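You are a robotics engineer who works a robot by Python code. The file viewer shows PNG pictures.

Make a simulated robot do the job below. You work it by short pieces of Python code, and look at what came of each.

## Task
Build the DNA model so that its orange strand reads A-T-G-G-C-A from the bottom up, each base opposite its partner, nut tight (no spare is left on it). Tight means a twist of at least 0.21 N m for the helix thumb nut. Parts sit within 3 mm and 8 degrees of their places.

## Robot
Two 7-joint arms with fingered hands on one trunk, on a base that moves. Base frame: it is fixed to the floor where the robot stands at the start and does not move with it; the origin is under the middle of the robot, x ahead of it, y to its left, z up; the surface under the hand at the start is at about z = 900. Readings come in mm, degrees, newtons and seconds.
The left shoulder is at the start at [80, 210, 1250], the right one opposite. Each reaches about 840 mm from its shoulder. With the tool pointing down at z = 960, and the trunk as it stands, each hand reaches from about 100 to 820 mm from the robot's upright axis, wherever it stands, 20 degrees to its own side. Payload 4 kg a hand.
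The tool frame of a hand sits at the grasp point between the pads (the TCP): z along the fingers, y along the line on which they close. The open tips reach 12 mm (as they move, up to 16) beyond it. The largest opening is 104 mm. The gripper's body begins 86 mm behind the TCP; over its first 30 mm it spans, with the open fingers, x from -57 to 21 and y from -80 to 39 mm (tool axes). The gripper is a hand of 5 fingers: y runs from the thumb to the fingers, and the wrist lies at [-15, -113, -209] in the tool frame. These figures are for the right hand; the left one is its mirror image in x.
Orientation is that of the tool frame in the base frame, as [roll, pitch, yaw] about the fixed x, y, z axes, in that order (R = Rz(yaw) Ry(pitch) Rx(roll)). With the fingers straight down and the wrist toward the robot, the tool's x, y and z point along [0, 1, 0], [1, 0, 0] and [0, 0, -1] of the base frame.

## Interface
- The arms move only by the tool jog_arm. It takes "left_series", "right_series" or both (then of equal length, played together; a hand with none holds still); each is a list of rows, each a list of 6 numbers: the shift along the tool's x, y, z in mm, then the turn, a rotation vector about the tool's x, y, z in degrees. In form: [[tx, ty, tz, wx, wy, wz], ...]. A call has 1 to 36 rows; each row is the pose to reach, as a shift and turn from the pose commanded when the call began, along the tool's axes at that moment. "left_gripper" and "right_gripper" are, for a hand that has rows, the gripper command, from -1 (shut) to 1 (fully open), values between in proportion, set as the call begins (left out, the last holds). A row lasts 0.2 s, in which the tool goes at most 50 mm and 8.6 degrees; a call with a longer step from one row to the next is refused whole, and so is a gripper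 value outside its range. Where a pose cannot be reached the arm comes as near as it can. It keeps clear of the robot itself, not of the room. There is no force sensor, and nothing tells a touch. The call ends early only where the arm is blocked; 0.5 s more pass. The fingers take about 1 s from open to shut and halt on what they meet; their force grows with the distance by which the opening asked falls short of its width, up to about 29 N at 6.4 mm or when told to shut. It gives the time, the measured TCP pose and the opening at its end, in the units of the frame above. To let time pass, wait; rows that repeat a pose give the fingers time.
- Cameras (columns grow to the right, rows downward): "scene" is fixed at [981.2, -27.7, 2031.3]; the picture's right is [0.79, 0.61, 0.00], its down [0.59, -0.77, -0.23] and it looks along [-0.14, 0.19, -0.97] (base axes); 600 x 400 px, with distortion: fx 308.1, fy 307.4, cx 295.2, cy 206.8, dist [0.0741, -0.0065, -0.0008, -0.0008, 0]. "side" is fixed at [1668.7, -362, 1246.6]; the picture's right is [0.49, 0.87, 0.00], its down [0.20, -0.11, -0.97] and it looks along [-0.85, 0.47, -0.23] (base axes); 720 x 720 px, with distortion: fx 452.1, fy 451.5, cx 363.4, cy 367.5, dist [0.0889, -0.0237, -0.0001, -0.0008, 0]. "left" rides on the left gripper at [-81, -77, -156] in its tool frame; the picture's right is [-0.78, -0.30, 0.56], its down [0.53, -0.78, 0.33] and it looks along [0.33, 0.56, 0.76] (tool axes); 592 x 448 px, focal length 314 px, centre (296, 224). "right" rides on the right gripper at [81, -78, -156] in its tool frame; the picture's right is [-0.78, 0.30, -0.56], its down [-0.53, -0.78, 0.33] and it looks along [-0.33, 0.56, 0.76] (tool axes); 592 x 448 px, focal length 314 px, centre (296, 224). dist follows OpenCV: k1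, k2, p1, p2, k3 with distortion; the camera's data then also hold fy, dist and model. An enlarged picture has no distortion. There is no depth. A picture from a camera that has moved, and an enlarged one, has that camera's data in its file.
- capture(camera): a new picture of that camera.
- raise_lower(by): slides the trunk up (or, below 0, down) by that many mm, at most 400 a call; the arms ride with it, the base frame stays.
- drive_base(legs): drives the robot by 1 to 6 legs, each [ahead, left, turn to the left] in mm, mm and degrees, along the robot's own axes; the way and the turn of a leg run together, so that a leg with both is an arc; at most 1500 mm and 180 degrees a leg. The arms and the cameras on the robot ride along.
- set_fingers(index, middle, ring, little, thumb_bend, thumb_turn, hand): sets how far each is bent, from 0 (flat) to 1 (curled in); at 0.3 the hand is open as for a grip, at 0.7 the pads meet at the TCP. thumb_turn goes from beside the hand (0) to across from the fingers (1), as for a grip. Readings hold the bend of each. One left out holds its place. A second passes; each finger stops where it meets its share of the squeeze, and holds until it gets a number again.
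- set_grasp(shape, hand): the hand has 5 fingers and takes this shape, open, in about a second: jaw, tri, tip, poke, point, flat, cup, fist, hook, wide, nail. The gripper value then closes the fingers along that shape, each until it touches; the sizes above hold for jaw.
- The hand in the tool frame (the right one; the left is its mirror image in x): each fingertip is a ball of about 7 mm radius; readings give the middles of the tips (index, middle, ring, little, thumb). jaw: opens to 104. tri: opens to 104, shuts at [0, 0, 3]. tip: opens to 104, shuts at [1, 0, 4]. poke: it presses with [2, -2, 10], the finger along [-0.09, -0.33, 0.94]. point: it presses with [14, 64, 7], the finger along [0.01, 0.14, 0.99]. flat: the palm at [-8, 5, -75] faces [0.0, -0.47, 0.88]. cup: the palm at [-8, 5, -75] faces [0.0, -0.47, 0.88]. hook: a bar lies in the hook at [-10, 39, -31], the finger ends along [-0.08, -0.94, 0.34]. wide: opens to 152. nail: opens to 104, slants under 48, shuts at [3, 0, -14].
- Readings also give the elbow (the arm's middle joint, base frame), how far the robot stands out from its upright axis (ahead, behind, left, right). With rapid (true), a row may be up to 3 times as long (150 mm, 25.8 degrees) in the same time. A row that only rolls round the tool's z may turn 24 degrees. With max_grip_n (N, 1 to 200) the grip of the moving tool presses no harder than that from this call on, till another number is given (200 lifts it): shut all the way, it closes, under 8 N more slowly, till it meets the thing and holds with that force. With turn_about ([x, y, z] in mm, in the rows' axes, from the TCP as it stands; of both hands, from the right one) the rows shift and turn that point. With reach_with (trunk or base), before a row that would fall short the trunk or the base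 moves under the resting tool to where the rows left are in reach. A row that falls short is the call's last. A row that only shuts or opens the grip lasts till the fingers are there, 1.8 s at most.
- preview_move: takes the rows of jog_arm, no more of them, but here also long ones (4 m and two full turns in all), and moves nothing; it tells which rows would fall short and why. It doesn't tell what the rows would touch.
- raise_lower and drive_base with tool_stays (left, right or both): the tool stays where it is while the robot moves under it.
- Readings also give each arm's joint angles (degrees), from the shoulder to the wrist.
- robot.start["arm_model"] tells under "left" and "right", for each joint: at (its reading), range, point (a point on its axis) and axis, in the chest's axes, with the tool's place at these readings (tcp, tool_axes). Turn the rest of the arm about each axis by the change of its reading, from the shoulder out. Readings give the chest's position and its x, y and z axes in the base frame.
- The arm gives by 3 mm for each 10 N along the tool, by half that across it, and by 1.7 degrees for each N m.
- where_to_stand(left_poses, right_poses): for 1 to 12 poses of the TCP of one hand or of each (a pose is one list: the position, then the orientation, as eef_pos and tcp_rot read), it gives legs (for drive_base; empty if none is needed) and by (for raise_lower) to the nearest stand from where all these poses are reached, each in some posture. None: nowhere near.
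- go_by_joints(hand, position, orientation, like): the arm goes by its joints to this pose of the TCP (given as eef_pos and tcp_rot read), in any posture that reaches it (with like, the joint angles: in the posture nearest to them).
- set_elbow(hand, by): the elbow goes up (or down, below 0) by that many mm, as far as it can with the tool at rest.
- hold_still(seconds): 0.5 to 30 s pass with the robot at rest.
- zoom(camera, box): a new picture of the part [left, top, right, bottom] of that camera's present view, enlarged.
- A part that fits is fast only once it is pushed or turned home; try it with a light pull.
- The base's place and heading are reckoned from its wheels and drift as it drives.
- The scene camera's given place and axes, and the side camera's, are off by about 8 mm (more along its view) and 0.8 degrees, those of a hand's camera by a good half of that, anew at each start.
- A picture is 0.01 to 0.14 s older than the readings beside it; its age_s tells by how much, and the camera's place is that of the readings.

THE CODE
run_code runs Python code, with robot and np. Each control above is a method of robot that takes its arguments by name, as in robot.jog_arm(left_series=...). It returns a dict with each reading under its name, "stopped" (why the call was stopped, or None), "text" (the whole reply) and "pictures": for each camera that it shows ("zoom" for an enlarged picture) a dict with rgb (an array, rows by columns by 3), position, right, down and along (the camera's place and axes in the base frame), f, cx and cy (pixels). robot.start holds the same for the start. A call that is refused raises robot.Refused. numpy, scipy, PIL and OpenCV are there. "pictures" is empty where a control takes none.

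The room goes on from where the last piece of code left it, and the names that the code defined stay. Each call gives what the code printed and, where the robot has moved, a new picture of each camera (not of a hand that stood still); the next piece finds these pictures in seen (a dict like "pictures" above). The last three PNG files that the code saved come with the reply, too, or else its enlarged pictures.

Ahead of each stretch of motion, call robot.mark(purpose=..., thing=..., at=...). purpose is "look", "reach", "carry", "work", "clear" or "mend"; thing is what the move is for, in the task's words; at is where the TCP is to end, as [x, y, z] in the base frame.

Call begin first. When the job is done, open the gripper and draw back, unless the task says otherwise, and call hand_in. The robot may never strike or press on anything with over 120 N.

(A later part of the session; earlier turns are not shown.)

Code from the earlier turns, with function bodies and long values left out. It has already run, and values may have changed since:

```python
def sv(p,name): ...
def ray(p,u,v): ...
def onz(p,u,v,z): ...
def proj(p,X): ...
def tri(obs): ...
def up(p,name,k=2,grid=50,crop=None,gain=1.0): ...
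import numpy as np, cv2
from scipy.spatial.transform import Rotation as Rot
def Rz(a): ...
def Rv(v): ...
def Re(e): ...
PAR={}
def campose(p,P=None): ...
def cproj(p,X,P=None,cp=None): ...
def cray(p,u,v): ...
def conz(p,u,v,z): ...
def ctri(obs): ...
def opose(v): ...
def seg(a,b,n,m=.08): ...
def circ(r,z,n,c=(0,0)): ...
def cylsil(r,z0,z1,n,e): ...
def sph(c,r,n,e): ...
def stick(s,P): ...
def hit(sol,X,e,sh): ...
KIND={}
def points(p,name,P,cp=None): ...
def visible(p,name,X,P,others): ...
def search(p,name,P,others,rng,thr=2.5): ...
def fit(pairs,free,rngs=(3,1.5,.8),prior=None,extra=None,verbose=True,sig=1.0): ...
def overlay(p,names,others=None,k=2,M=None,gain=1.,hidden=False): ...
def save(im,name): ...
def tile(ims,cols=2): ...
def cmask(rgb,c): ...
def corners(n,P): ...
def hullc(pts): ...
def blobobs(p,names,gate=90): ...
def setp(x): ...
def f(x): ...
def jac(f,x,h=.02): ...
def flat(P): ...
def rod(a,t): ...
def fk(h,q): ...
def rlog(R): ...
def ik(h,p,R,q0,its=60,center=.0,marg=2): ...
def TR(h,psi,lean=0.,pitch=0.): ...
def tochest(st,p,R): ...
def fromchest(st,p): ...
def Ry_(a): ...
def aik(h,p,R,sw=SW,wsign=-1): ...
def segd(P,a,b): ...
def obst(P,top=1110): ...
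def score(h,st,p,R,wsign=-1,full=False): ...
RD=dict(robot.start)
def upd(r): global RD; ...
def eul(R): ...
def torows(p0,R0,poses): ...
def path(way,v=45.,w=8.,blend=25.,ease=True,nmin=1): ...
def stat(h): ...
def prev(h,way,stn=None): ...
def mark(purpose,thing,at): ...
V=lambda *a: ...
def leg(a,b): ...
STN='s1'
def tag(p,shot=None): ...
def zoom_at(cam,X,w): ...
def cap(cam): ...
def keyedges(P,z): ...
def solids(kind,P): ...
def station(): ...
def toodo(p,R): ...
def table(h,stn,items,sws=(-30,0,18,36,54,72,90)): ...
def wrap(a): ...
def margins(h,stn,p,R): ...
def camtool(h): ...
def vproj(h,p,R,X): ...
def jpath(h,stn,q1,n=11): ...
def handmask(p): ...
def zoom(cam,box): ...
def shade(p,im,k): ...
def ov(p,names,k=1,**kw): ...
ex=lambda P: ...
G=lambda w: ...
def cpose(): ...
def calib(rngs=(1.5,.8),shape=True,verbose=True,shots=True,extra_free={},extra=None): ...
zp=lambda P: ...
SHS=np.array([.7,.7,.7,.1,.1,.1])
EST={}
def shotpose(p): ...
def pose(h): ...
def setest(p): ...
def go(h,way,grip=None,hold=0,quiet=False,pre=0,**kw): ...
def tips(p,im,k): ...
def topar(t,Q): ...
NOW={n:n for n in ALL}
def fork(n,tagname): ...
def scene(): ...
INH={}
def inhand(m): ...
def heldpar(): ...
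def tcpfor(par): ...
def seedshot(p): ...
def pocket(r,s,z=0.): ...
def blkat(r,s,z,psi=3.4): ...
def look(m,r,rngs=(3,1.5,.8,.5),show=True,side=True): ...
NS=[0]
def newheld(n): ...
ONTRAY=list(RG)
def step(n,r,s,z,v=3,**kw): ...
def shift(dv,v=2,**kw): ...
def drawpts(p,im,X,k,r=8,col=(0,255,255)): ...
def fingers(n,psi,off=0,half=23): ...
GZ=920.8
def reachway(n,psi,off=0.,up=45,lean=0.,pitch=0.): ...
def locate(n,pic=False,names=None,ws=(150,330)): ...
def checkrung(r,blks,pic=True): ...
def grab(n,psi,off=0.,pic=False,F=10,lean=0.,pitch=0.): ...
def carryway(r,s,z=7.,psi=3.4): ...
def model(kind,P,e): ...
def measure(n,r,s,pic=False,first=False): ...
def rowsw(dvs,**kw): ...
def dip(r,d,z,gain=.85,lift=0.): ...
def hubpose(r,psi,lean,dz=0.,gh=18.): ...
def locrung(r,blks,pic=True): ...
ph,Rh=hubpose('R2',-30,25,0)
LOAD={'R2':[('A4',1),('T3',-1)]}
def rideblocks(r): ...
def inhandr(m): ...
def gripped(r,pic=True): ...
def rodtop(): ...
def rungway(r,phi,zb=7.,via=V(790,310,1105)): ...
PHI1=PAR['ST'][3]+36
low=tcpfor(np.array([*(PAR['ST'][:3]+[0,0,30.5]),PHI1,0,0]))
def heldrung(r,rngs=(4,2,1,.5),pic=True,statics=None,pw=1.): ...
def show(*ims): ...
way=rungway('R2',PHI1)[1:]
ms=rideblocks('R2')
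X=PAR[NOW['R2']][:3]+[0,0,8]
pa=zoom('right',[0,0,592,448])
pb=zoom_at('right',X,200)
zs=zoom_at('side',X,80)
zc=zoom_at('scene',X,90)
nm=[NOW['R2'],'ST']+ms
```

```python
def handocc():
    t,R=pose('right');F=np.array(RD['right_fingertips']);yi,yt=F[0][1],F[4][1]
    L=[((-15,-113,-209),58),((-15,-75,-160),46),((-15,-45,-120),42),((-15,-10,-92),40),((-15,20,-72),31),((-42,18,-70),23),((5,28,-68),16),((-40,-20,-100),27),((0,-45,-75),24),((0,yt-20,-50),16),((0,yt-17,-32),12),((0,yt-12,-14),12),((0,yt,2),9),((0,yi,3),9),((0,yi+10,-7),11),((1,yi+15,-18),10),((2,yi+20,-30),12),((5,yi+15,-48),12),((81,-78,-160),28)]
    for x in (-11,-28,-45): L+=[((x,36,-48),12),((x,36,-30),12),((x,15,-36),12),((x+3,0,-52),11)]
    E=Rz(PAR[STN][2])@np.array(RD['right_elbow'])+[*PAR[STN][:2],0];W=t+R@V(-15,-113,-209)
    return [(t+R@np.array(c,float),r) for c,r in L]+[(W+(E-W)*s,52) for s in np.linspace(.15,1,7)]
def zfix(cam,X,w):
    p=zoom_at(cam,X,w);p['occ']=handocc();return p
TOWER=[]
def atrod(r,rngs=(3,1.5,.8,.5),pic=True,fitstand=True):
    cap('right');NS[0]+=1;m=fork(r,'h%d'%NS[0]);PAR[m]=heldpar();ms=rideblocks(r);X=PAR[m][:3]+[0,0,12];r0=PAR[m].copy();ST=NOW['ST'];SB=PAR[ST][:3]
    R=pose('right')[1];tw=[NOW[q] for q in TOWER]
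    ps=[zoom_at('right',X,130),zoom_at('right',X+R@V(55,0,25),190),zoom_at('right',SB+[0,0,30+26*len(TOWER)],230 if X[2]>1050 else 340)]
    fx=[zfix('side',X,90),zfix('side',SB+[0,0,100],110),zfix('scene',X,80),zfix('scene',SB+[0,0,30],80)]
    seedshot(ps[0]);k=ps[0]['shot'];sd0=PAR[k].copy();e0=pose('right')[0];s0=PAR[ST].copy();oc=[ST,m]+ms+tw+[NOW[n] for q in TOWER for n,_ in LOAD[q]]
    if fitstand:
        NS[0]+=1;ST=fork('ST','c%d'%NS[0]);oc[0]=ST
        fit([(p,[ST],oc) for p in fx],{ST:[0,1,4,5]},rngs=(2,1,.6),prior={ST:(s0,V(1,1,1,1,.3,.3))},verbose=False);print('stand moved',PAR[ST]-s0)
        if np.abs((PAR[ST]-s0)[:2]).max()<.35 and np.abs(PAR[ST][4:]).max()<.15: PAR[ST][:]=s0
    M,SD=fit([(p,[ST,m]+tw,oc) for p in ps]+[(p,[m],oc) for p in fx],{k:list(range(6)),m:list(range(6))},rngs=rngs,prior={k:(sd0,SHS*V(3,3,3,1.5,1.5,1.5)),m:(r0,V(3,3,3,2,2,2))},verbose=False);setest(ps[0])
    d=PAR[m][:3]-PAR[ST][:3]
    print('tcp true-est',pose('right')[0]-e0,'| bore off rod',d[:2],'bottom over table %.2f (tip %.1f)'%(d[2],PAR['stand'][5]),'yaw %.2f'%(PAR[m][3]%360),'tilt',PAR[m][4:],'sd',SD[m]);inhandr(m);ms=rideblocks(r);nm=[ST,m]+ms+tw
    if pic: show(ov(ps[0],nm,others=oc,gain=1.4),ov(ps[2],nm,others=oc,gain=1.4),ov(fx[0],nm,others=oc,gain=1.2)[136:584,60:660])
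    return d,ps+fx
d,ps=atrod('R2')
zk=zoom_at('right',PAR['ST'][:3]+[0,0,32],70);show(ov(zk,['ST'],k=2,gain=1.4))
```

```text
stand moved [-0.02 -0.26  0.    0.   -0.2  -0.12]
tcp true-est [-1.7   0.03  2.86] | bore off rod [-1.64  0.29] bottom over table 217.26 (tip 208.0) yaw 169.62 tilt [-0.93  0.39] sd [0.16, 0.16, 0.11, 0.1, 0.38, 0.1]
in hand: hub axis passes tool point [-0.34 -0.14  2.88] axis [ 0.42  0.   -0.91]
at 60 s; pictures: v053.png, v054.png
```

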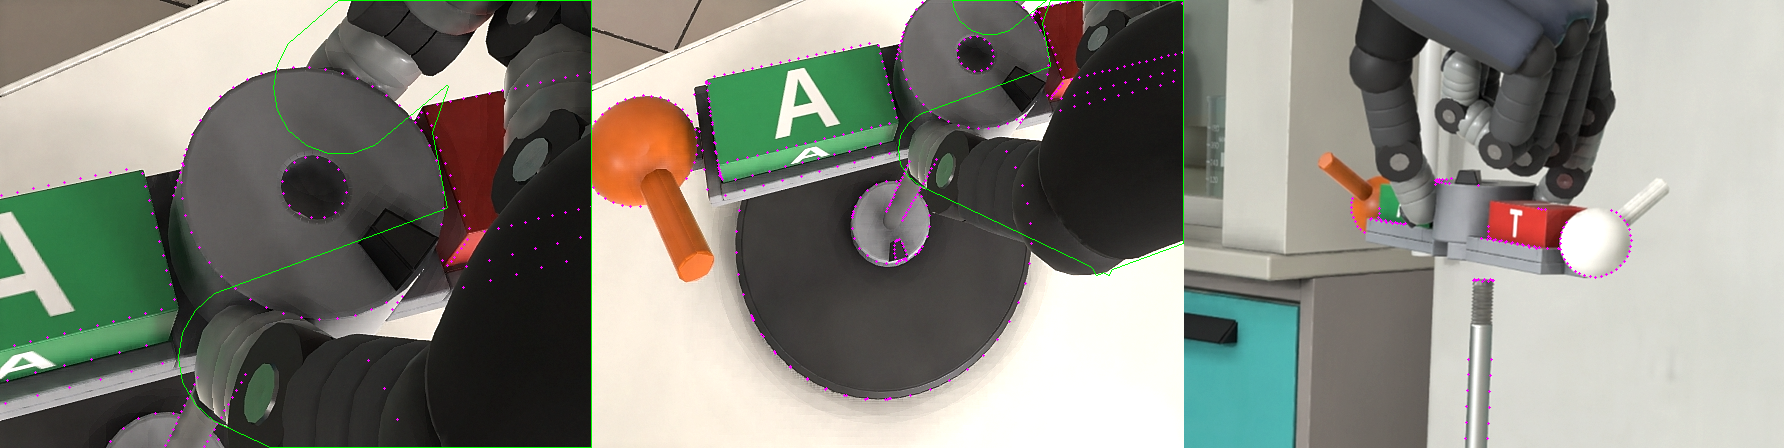

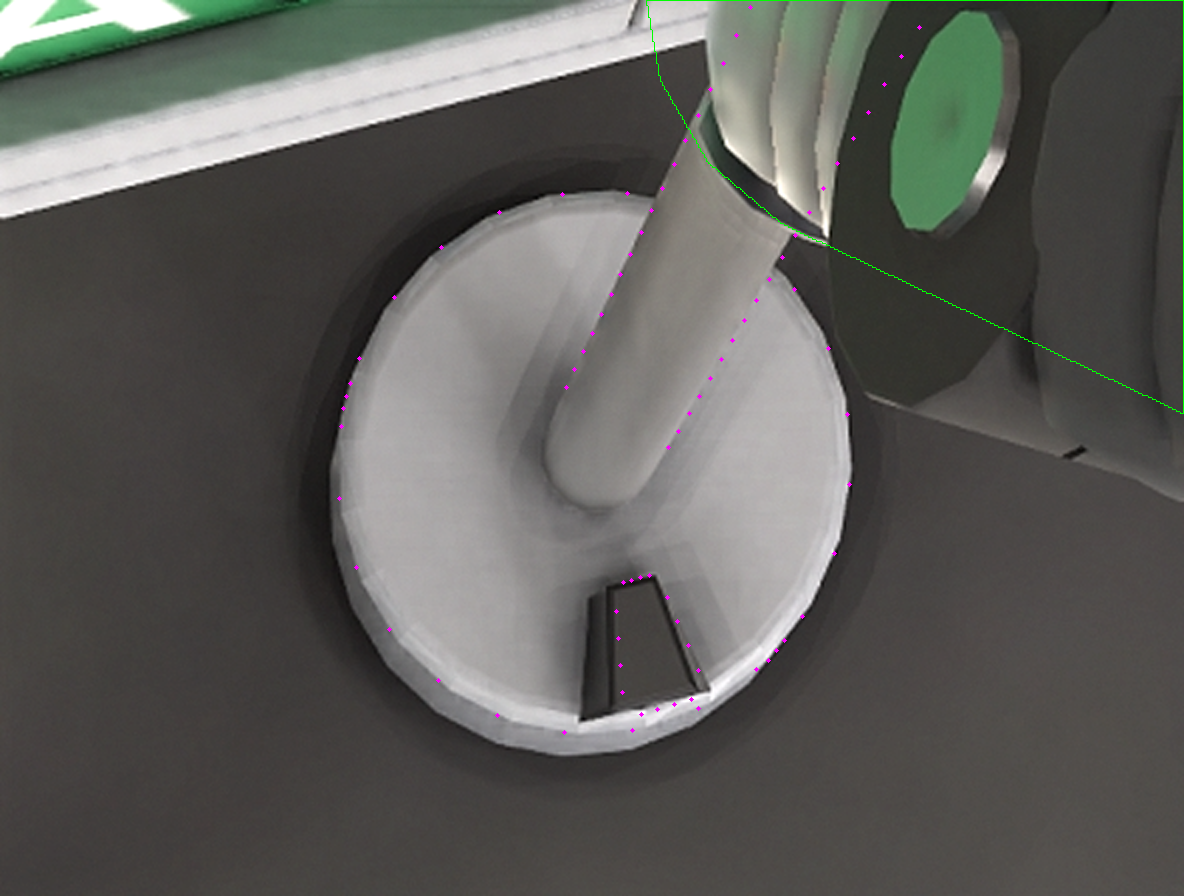

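```python
PAR['ST'][3]=258.8-126;PHI1=PAR['ST'][3]+36;NOW['ST']='ST'
def atrod(r,rngs=(3,1.5,.8,.5),pic=True,rigid=(.4,.5),ref=None):
    cap('right');NS[0]+=1;m=fork(r,'h%d'%NS[0]);PAR[m]=heldpar();ms=rideblocks(r);X=PAR[m][:3]+[0,0,12];r0=PAR[m].copy();ST=NOW['ST'];SB=PAR[ST][:3]
    R=pose('right')[1];tw=[NOW[q] for q in TOWER]
    ps=[zoom_at('right',X,130),zoom_at('right',X+R@V(55,0,25),190),zoom_at('right',SB+[0,0,30+26*len(TOWER)],230 if X[2]>1050 else 340)]
    fx=[zfix('side',X,90),zfix('side',SB+[0,0,100],110),zfix('scene',X,80),zfix('scene',SB+[0,0,30],80)]
    seedshot(ps[0]);k=ps[0]['shot'];sd0=PAR[k].copy();e0,R0=pose('right');s0=PAR[ST].copy();oc=[ST,m]+ms+tw+[NOW[n] for q in TOWER for n,_ in LOAD[q]]
    KIND['STx']='stand';PAR['STx']=s0.copy();fit([(p,['STx'],oc[1:]) for p in fx],{'STx':[0,1]},rngs=(2,1,.6),verbose=False);dv=(PAR['STx']-s0)[:2]
    if np.abs(dv).max()>.45: NS[0]+=1;ST=fork('ST','c%d'%NS[0]);PAR[ST][:]=PAR['STx'];oc[0]=ST
    t0,Q0=ref or (INH['t'].copy(),INH['Q'].copy())
    def ex(P):
        p,R=shotpose(ps[0]);t,Q=opose(P[m]);return np.concatenate([(R.T@(t+Q[:,2]*18-p)-t0-Q0[:,2]*18)/rigid[0],np.degrees(rlog(R.T@Q@Q0.T))/rigid[1]])
    M,SD=fit([(p,[ST,m]+tw,oc) for p in ps]+[(p,[m],oc) for p in fx],{k:list(range(6)),m:list(range(6))},rngs=rngs,prior={k:(sd0,SHS*V(3,3,3,1.5,1.5,1.5))},extra=ex,verbose=False);setest(ps[0])
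    d=PAR[m][:3]-PAR[ST][:3]
    print('stand',dv,'tcp true-est',pose('right')[0]-e0,np.degrees(rlog(pose('right')[1]@R0.T)),'| bore off rod',d[:2],'bottom %.2f (tip %.1f)'%(d[2],PAR['stand'][5]),'yaw %.2f'%(PAR[m][3]%360),'tilt',PAR[m][4:],'sd',SD[m]);inhandr(m);ms=rideblocks(r);nm=[ST,m]+ms+tw
    if pic: show(ov(ps[2],nm,others=oc,gain=1.4),ov(fx[0],nm,others=oc,gain=1.2)[136:584,60:660],ov(fx[2],nm,others=oc,gain=1.2))
    return d,ps+fx
REF=(V(-0.2,-0.48,2.33)-18*V(.4226,0,-.9063),None)
pq,Rq=hubpose('R2',-30,25);Q0=TR('right',-29.9,25).T@Rz(94.67);REF=(V(-0.2,-0.48,2.33)-18*Q0[:,2],Q0)
d,ps=atrod('R2',ref=REF,pic=False)
def rodstep(r,z,phi,gain=.8,rot=True,v=4,lat=None):
    """sideways first, then down; z = bottom of the rung over the table"""
    ST=NOW['ST'];cur=PAR[NOW[r]];p0,R0=pose('right');xy=cur[:2]+(PAR[ST][:2]-cur[:2])*gain
    par=np.array([*xy,cur[2],phi,0,0]) if rot else np.array([*xy,*cur[2:]])
    p1,R1=tcpfor(par);dz=PAR[ST][2]+z-cur[2];n=max(2,int(np.ceil(abs(dz)/v)))
    poses=[(p1+[0,0,dz*.1],R1)]+[(p1+[0,0,dz*(.1+.9*(i+1)/n)],R1) for i in range(n)]
    rr=upd(robot.jog_arm(right_series=torows(p0,R0,poses)));EST.update(p=poses[-1][0],R=R1,t=RD['t']);print('cmd',poses[-1][0]-p0,np.degrees(rlog(R1@R0.T)),RD['right_joint angles'],RD['right_width'])
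rodstep('R2',209.5,PHI1)
d,ps=atrod('R2',ref=REF)
```

```text
stand [-0.02 -0.07] tcp true-est [ 0.16  0.2  -0.12] [-0.05  0.01 -0.08] | bore off rod [-1.55  0.14] bottom 217.33 (tip 208.0) yaw 169.54 tilt [-1.    0.39] sd [0.15, 0.15, 0.12, 0.09, 0.35, 0.1]
in hand: hub axis passes tool point [-0.27 -0.23  2.7 ] axis [ 0.42  0.   -0.91]
cmd [ 1.09 -0.48 -7.83] [ 1.   -0.4  -0.74] [-26.0, 15.9, 1.6, 116.2, 15.0, -90.4, 20.9] 27.4
stand [-0.04 -0.08] tcp true-est [ 0.45 -0.19 -2.02] [-0.05 -0.07  0.08] | bore off rod [ 0.21 -0.11] bottom 207.49 (tip 208.0) yaw 168.96 tilt [ 0.07 -0.23] sd [0.15, 0.14, 0.1, 0.09, 0.32, 0.09]
in hand: hub axis passes tool point [-0.25 -0.2   2.71] axis [ 0.42 -0.   -0.91]
at 61 s; pictures: scene, right, side, v065.png
```

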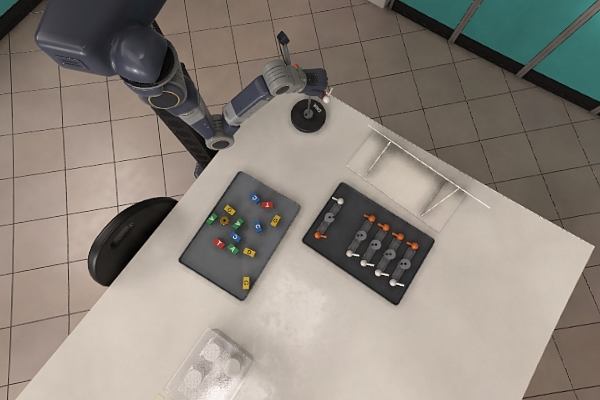

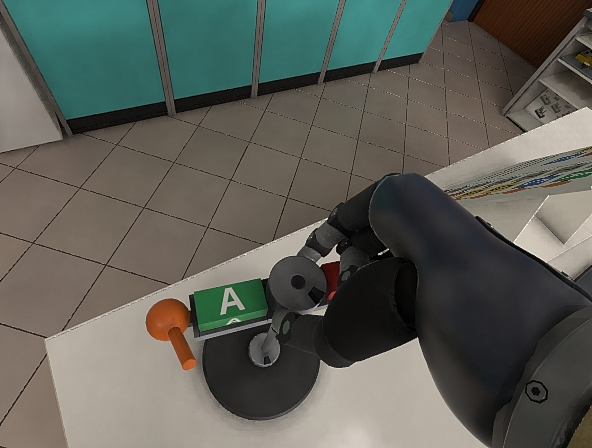

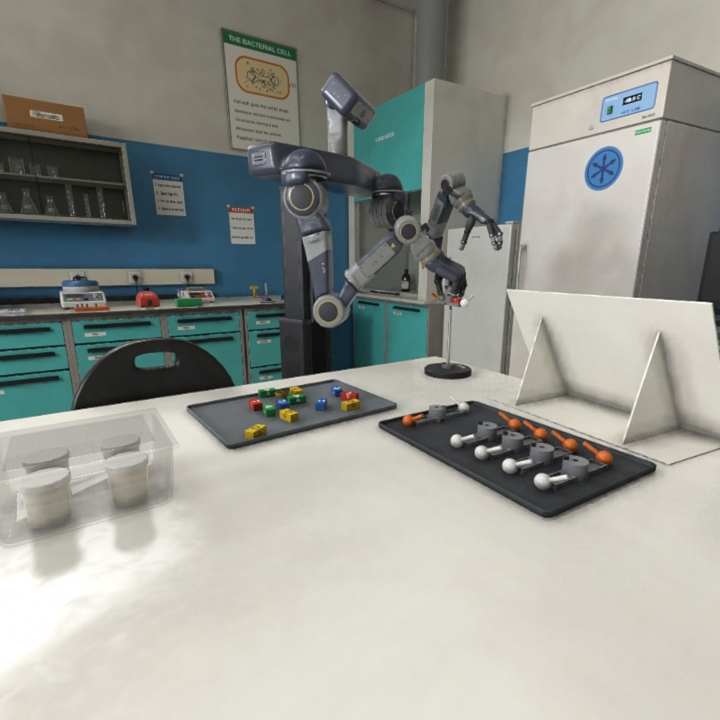

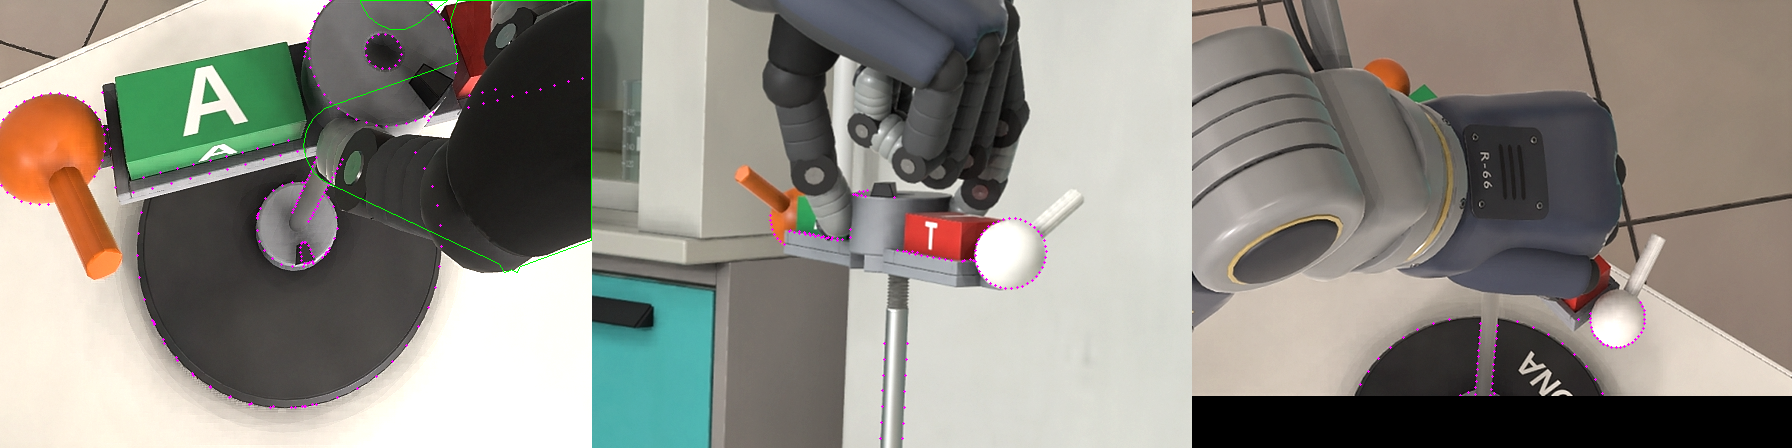

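```python
rowsw([V(0,0,-z) for z in (2,4.5,8,13)])
d,ps=atrod('R2',rigid=(1.5,2))
```

```text
cmd [  0.   0. -13.] [-25.9, 13.9, 1.6, 115.4, 15.1, -87.8, 20.2]
stand [-0.11 -0.03] tcp true-est [-0.43 -0.05  1.12] [ 0.03 -0.08  0.07] | bore off rod [-0.24 -0.03] bottom 195.42 (tip 208.0) yaw 168.92 tilt [ 0.24 -0.02] sd [0.16, 0.16, 0.11, 0.09, 0.4, 0.11]
in hand: hub axis passes tool point [-0.3  -0.12  2.89] axis [ 0.42  0.   -0.91]
at 62 s; pictures: scene, right, side, v071.png
```

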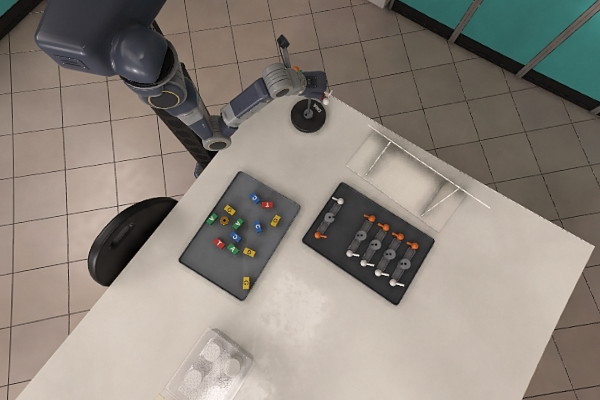

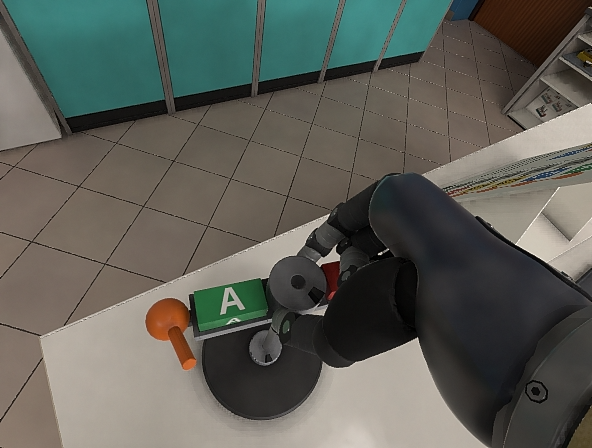

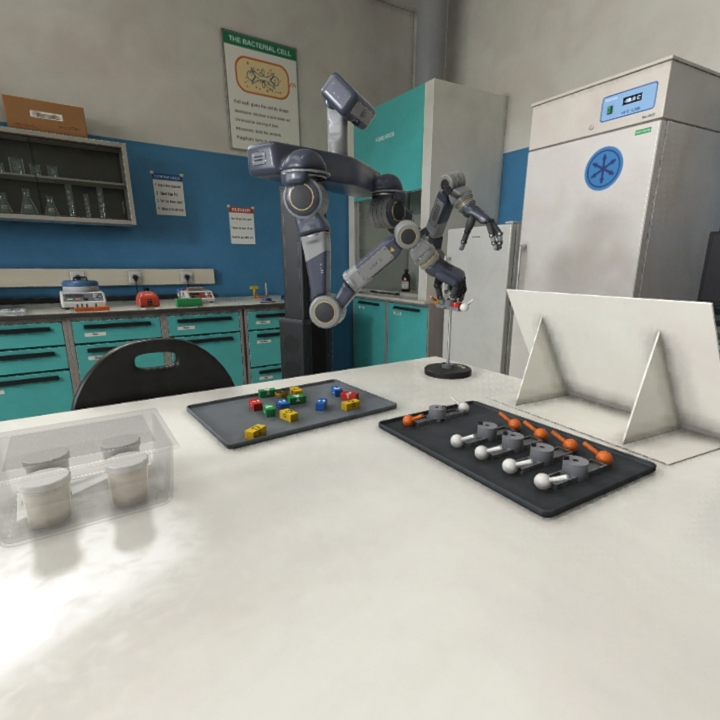

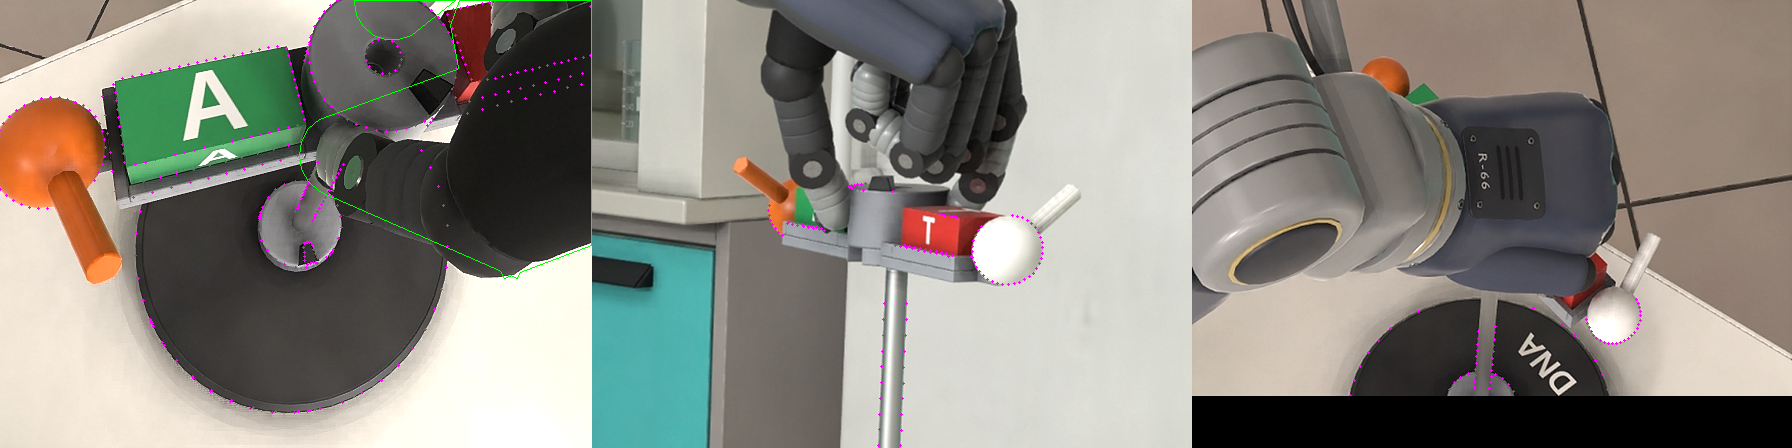

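```python
def slide(z,v=10,phi=None,r=None,xy=(0,0)):
    cur=PAR[NOW[r]];p0,R0=pose('right');dz=PAR[NOW['ST']][2]+z-cur[2]
    p1,R1=(p0,R0) if phi is None else tcpfor(np.array([*cur[:3],phi,*cur[4:]]))
    go('right',[(p1+[xy[0],xy[1],dz],R1)],v=v,quiet=True);print(RD['right_joint angles'],RD['right_width'],RD['right_elbow'])
slide(118,r='R2',v=9)
d,ps=atrod('R2',rigid=(1.5,2))
```

```text
[-26.0, 4.5, 1.2, 107.9, 15.9, -71.3, 16.1] 27.1 [455.1, 138.1, 1088.5]
stand [-0.08 -0.07] tcp true-est [0.02 1.05 0.15] [ 0.17 -0.02  0.03] | bore off rod [-0.36  0.82] bottom 117.97 (tip 208.0) yaw 168.80 tilt [ 0.48 -0.24] sd [0.11, 0.13, 0.12, 0.08, 0.42, 0.13]
in hand: hub axis passes tool point [-0.43 -0.47  3.03] axis [ 0.42 -0.   -0.91]
at 65 s; pictures: scene, right, side, v077.png
```

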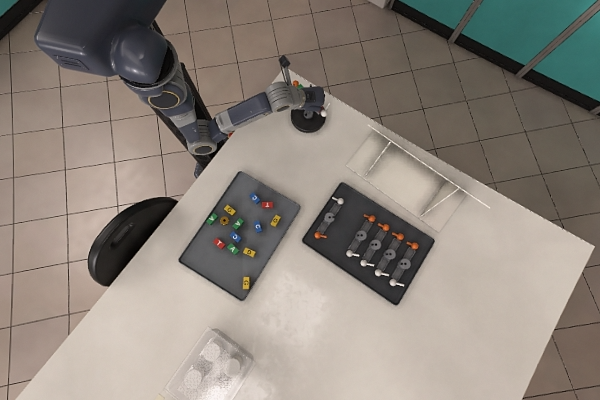

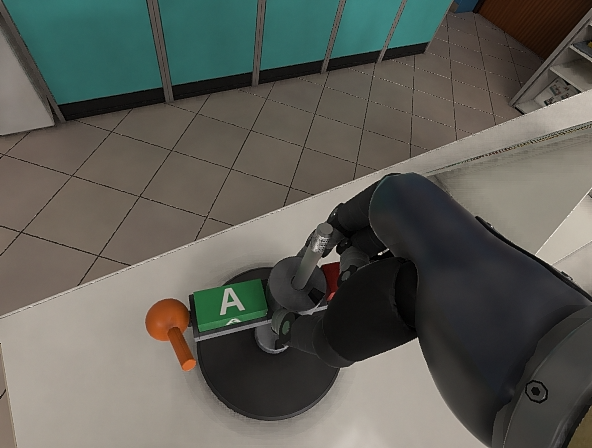

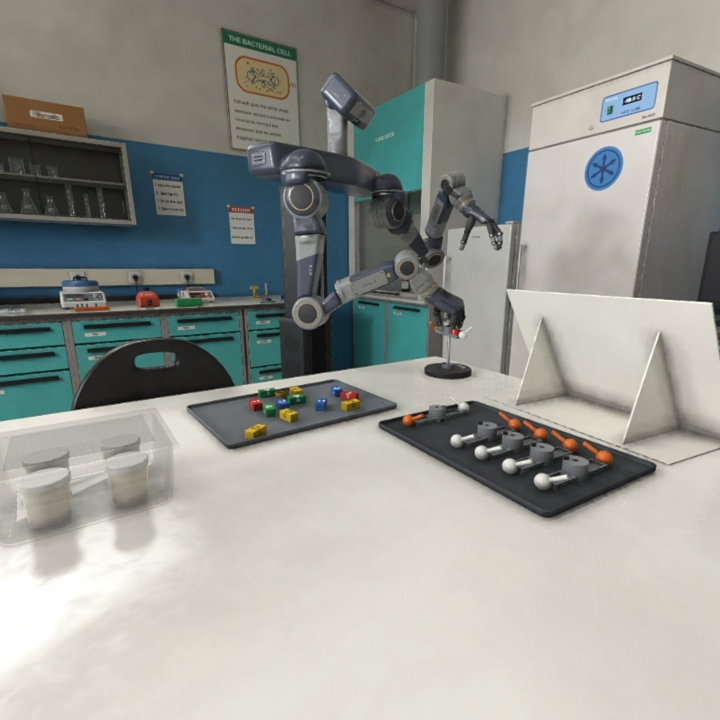

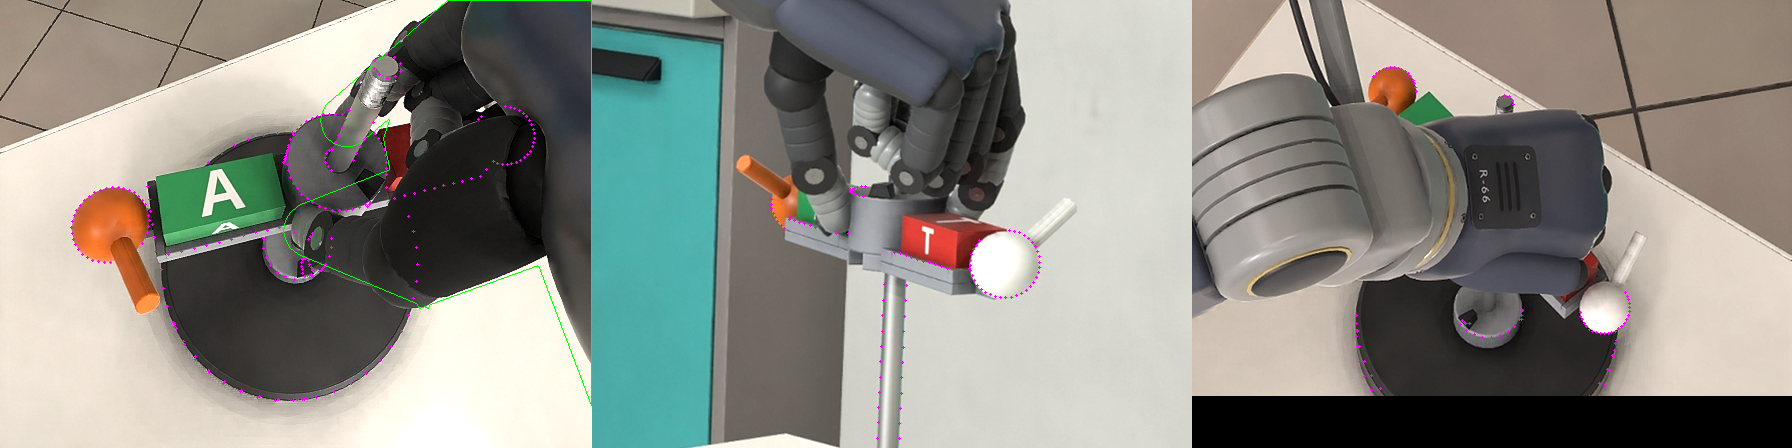

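```python
p0,R0=pose('right');dz=PAR['ST'][2]+38.5-PAR[NOW['R2']][2]
go('right',[(p0+[.3,-.9,-12],R0),(p0+[.4,-1.4,dz],R0)],v=9,quiet=True);print(RD['right_joint angles'],RD['right_width'],RD['right_elbow'])
d,ps=atrod('R2',rigid=(1.5,2))
```

```text
[-25.5, -0.5, 1.0, 96.7, 18.6, -56.0, 10.5] 28.0 [443.7, 118.2, 1090.5]
stand [-0.13  0.16] tcp true-est [0.4  0.47 0.34] [0.13 0.01 0.02] | bore off rod [ 0.41 -0.11] bottom 38.87 (tip 208.0) yaw 170.48 tilt [ 0.82 -0.29] sd [0.09, 0.12, 0.12, 0.08, 0.37, 0.12]
in hand: hub axis passes tool point [-0.46 -0.58  2.98] axis [ 0.42 -0.01 -0.91]
at 67 s; pictures: scene, right, side, v083.png
```

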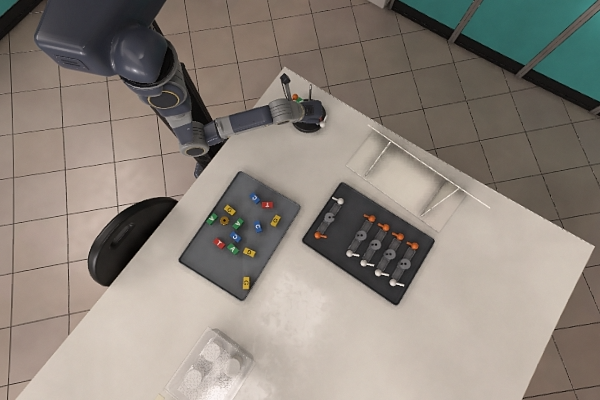

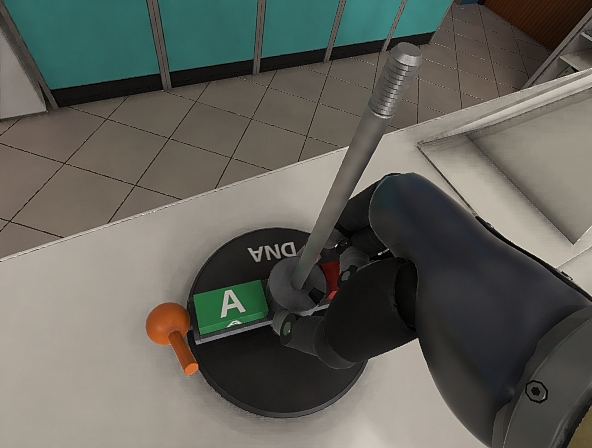

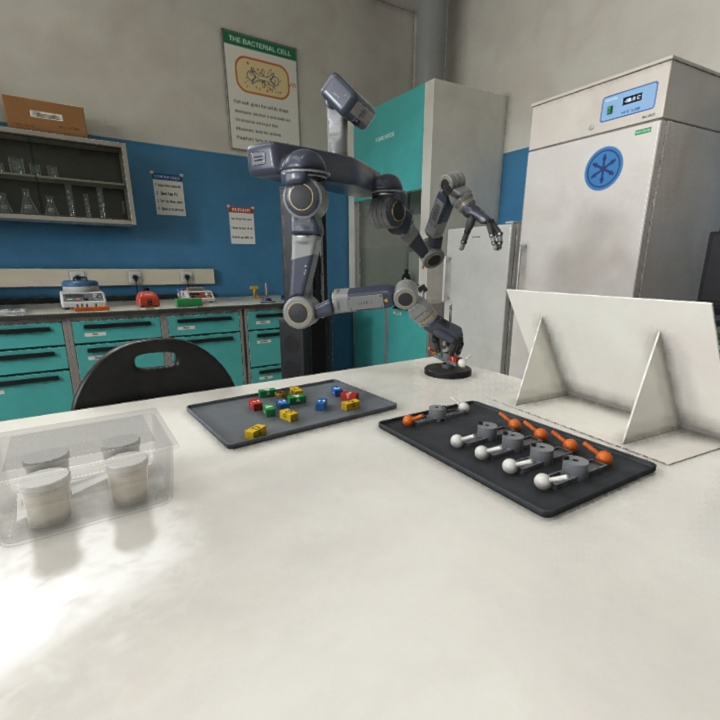

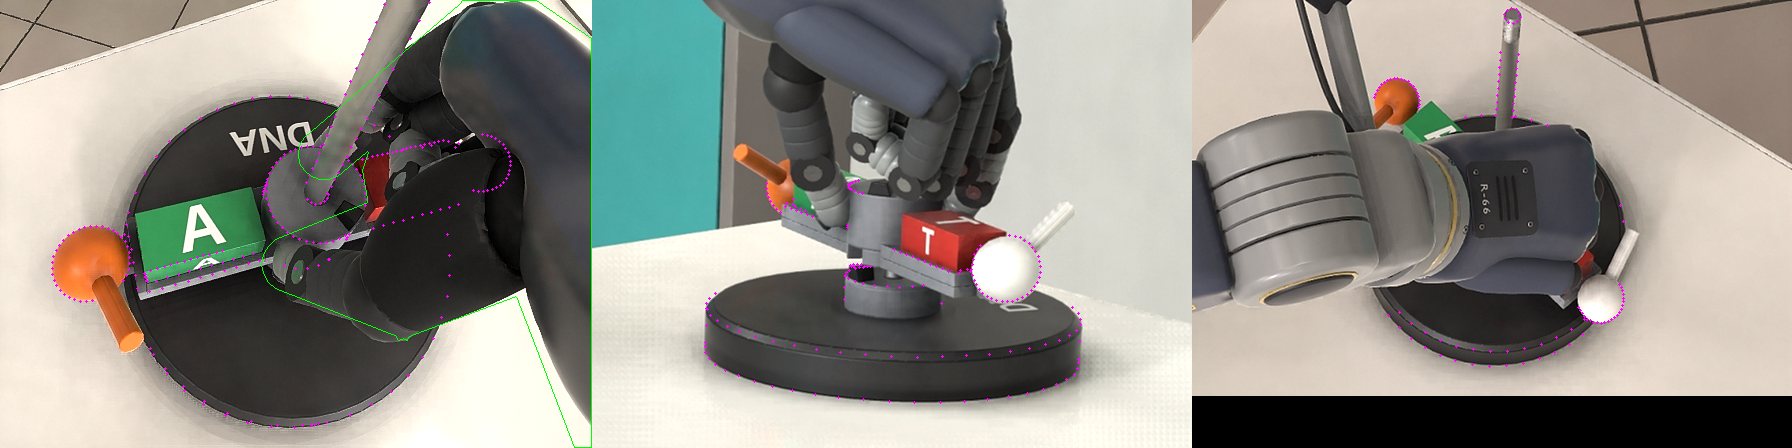

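```python
def seat(r,z,phi,v=3):
    cur=PAR[NOW[r]];p0,R0=pose('right');dz=PAR[NOW['ST']][2]+z-cur[2];xy=cur[:2]+(PAR[NOW['ST']][:2]-cur[:2])*.5
    p1,R1=tcpfor(np.array([*xy,cur[2],phi,*cur[4:]]));n=max(2,int(np.ceil(abs(dz)/v)))
    poses=[(p1+[0,0,dz*(i+1)/n],R1) for i in range(n)]
    upd(robot.jog_arm(right_series=torows(p0,R0,poses)));EST.update(p=poses[-1][0],R=R1,t=RD['t']);print('cmd',poses[-1][0]-p0,RD['right_joint angles'],RD['right_width'])
seat('R2',29.3,PHI1)
d,ps=atrod('R2',rigid=(1.5,2))
zz=zoom_at('side',PAR['ST'][:3]+[0,0,38],45);show(overlay(zz,[],k=1,gain=1.5))
```

```text
cmd [-0.21  0.03 -9.57] [-25.9, -1.5, 0.5, 95.9, 17.2, -53.1, 12.9] 27.8
stand [-0.12  0.05] tcp true-est [-0.78 -0.01  1.73] [ 0.25  0.16 -0.09] | bore off rod [-0.47  0.32] bottom 31.23 (tip 208.0) yaw 167.57 tilt [0.13 0.15] sd [0.1, 0.14, 0.12, 0.08, 0.4, 0.13]
in hand: hub axis passes tool point [-0.15  0.01  2.92] axis [ 0.43  0.01 -0.91]
at 68 s; pictures: scene, right, side, v089.png, v090.png
```

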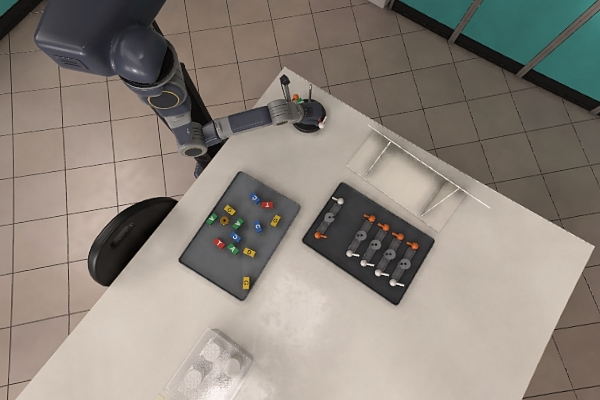

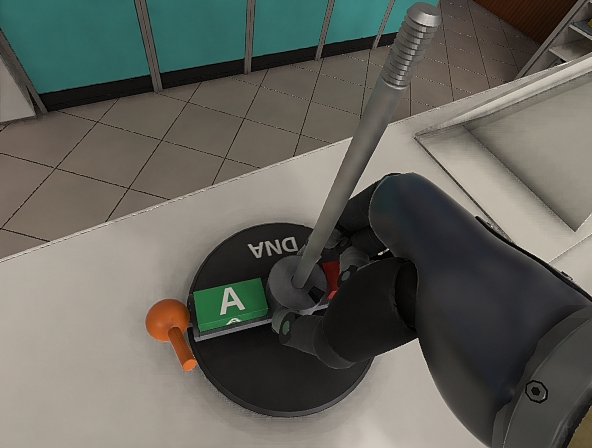

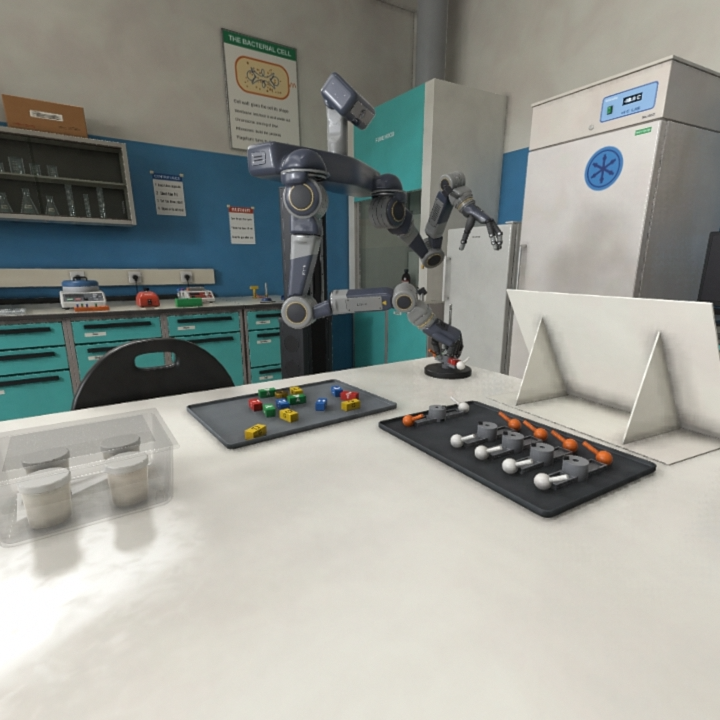

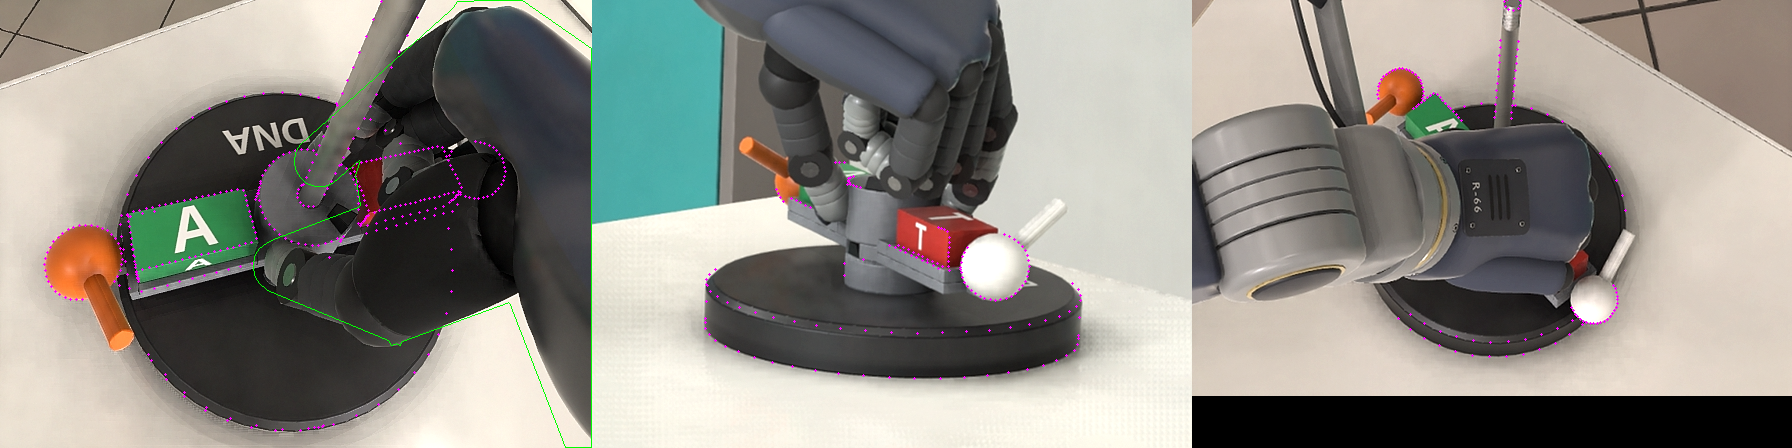

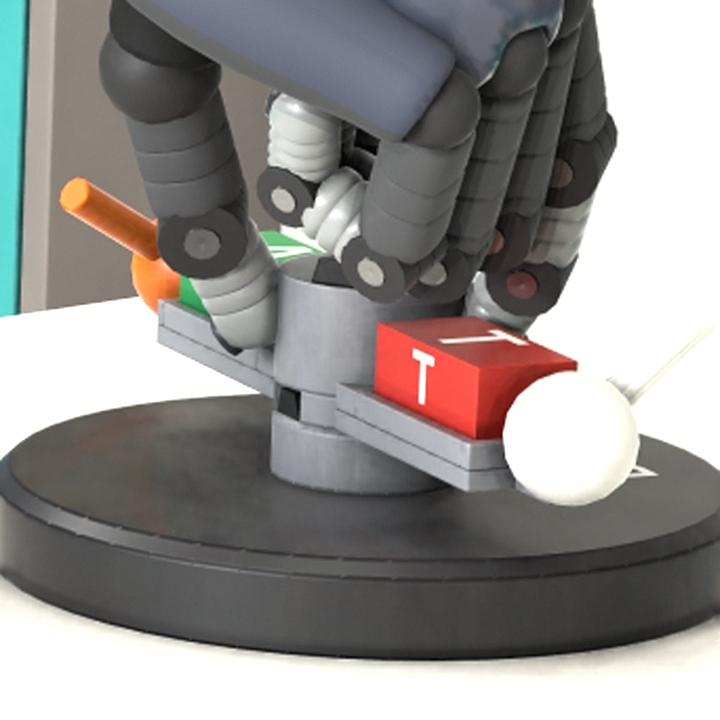

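```python
def leaveway(pg,Rg,hover=14):
    p0,R0=pose('right');xi=R0[:,0].copy();xi[2]=0;xi/=np.linalg.norm(xi)
    p1=p0+[0,0,28]-xi*8;p2=p0+[0,0,50]-xi*70;p2[2]=max(p2[2],1000)
    rv=Rot.from_matrix(Rg@R0.T).as_rotvec()
    return [(p1,R0,15),(p2,R0,35)],p2,R0
def yawof(R): return np.degrees(np.arctan2(R[1,1],R[0,1]))
def leave_to(n,psi,psi0,off=0.,lean0=25,hover=14,via=None):
    pg=V(*PAR[NOW[n]][:2],GZ)+Rz(psi+90)@V(off,0,0);Rg=TR('right',psi);w,p2,R0=leaveway(pg,Rg)
    via=V(740,260,1010) if via is None else via
    return w+[(via,TR('right',psi0*.5+psi*.5,lean0*.5)),(pg+[0,0,55],Rg),(pg+[0,0,hover],Rg,20)]
psi=PAR['T2'][3]-270;way=leave_to('T2',psi,45);print([w[0] for w in way]);t=prev('right',[w[:2] for w in way]+[(way[-1][0]-[0,0,14],way[-1][1])]);print(t.split('\n')[0])
if t.startswith('every'):
    mark('clear','the first rung',way[1][0]);mark('reach','base T for the orange pocket of the second rung',way[-1][0]-[0,0,14])
    TOWER.append('R2')
    go('right',way,grip=G(46),pre=2)
    ps=locate('T2',True)
```

```text
[array([642.74, 495.87, 980.2 ]), array([ 684.9 ,  450.42, 1002.2 ]), array([ 740.,  260., 1010.]), array([ 689.59, -100.43,  975.8 ]), array([ 689.59, -100.43,  934.8 ])]
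every row is in reach
right t 75.1 tcp [ 689.59 -100.43  934.8 ] psi -90.0 w 46.0 q [ 11  -8  40 101 -29 -80  68] elb [ 401  134 1094] chest [292.2, 286.4, 1389.3]
   rows 27 reading-target [-0.42  0.27 -3.  ] [-0.    0.   -0.02]
tcp true-est [ 0.54  0.58 -3.04] [-0.03 -0.02 -0.06] shot [-0.11  0.13 -0.46  0.1  -0.01 -0.02] sd [0.23, 0.32, 0.21] med 0.059
at 75 s; pictures: scene, right, side, v091.png
```

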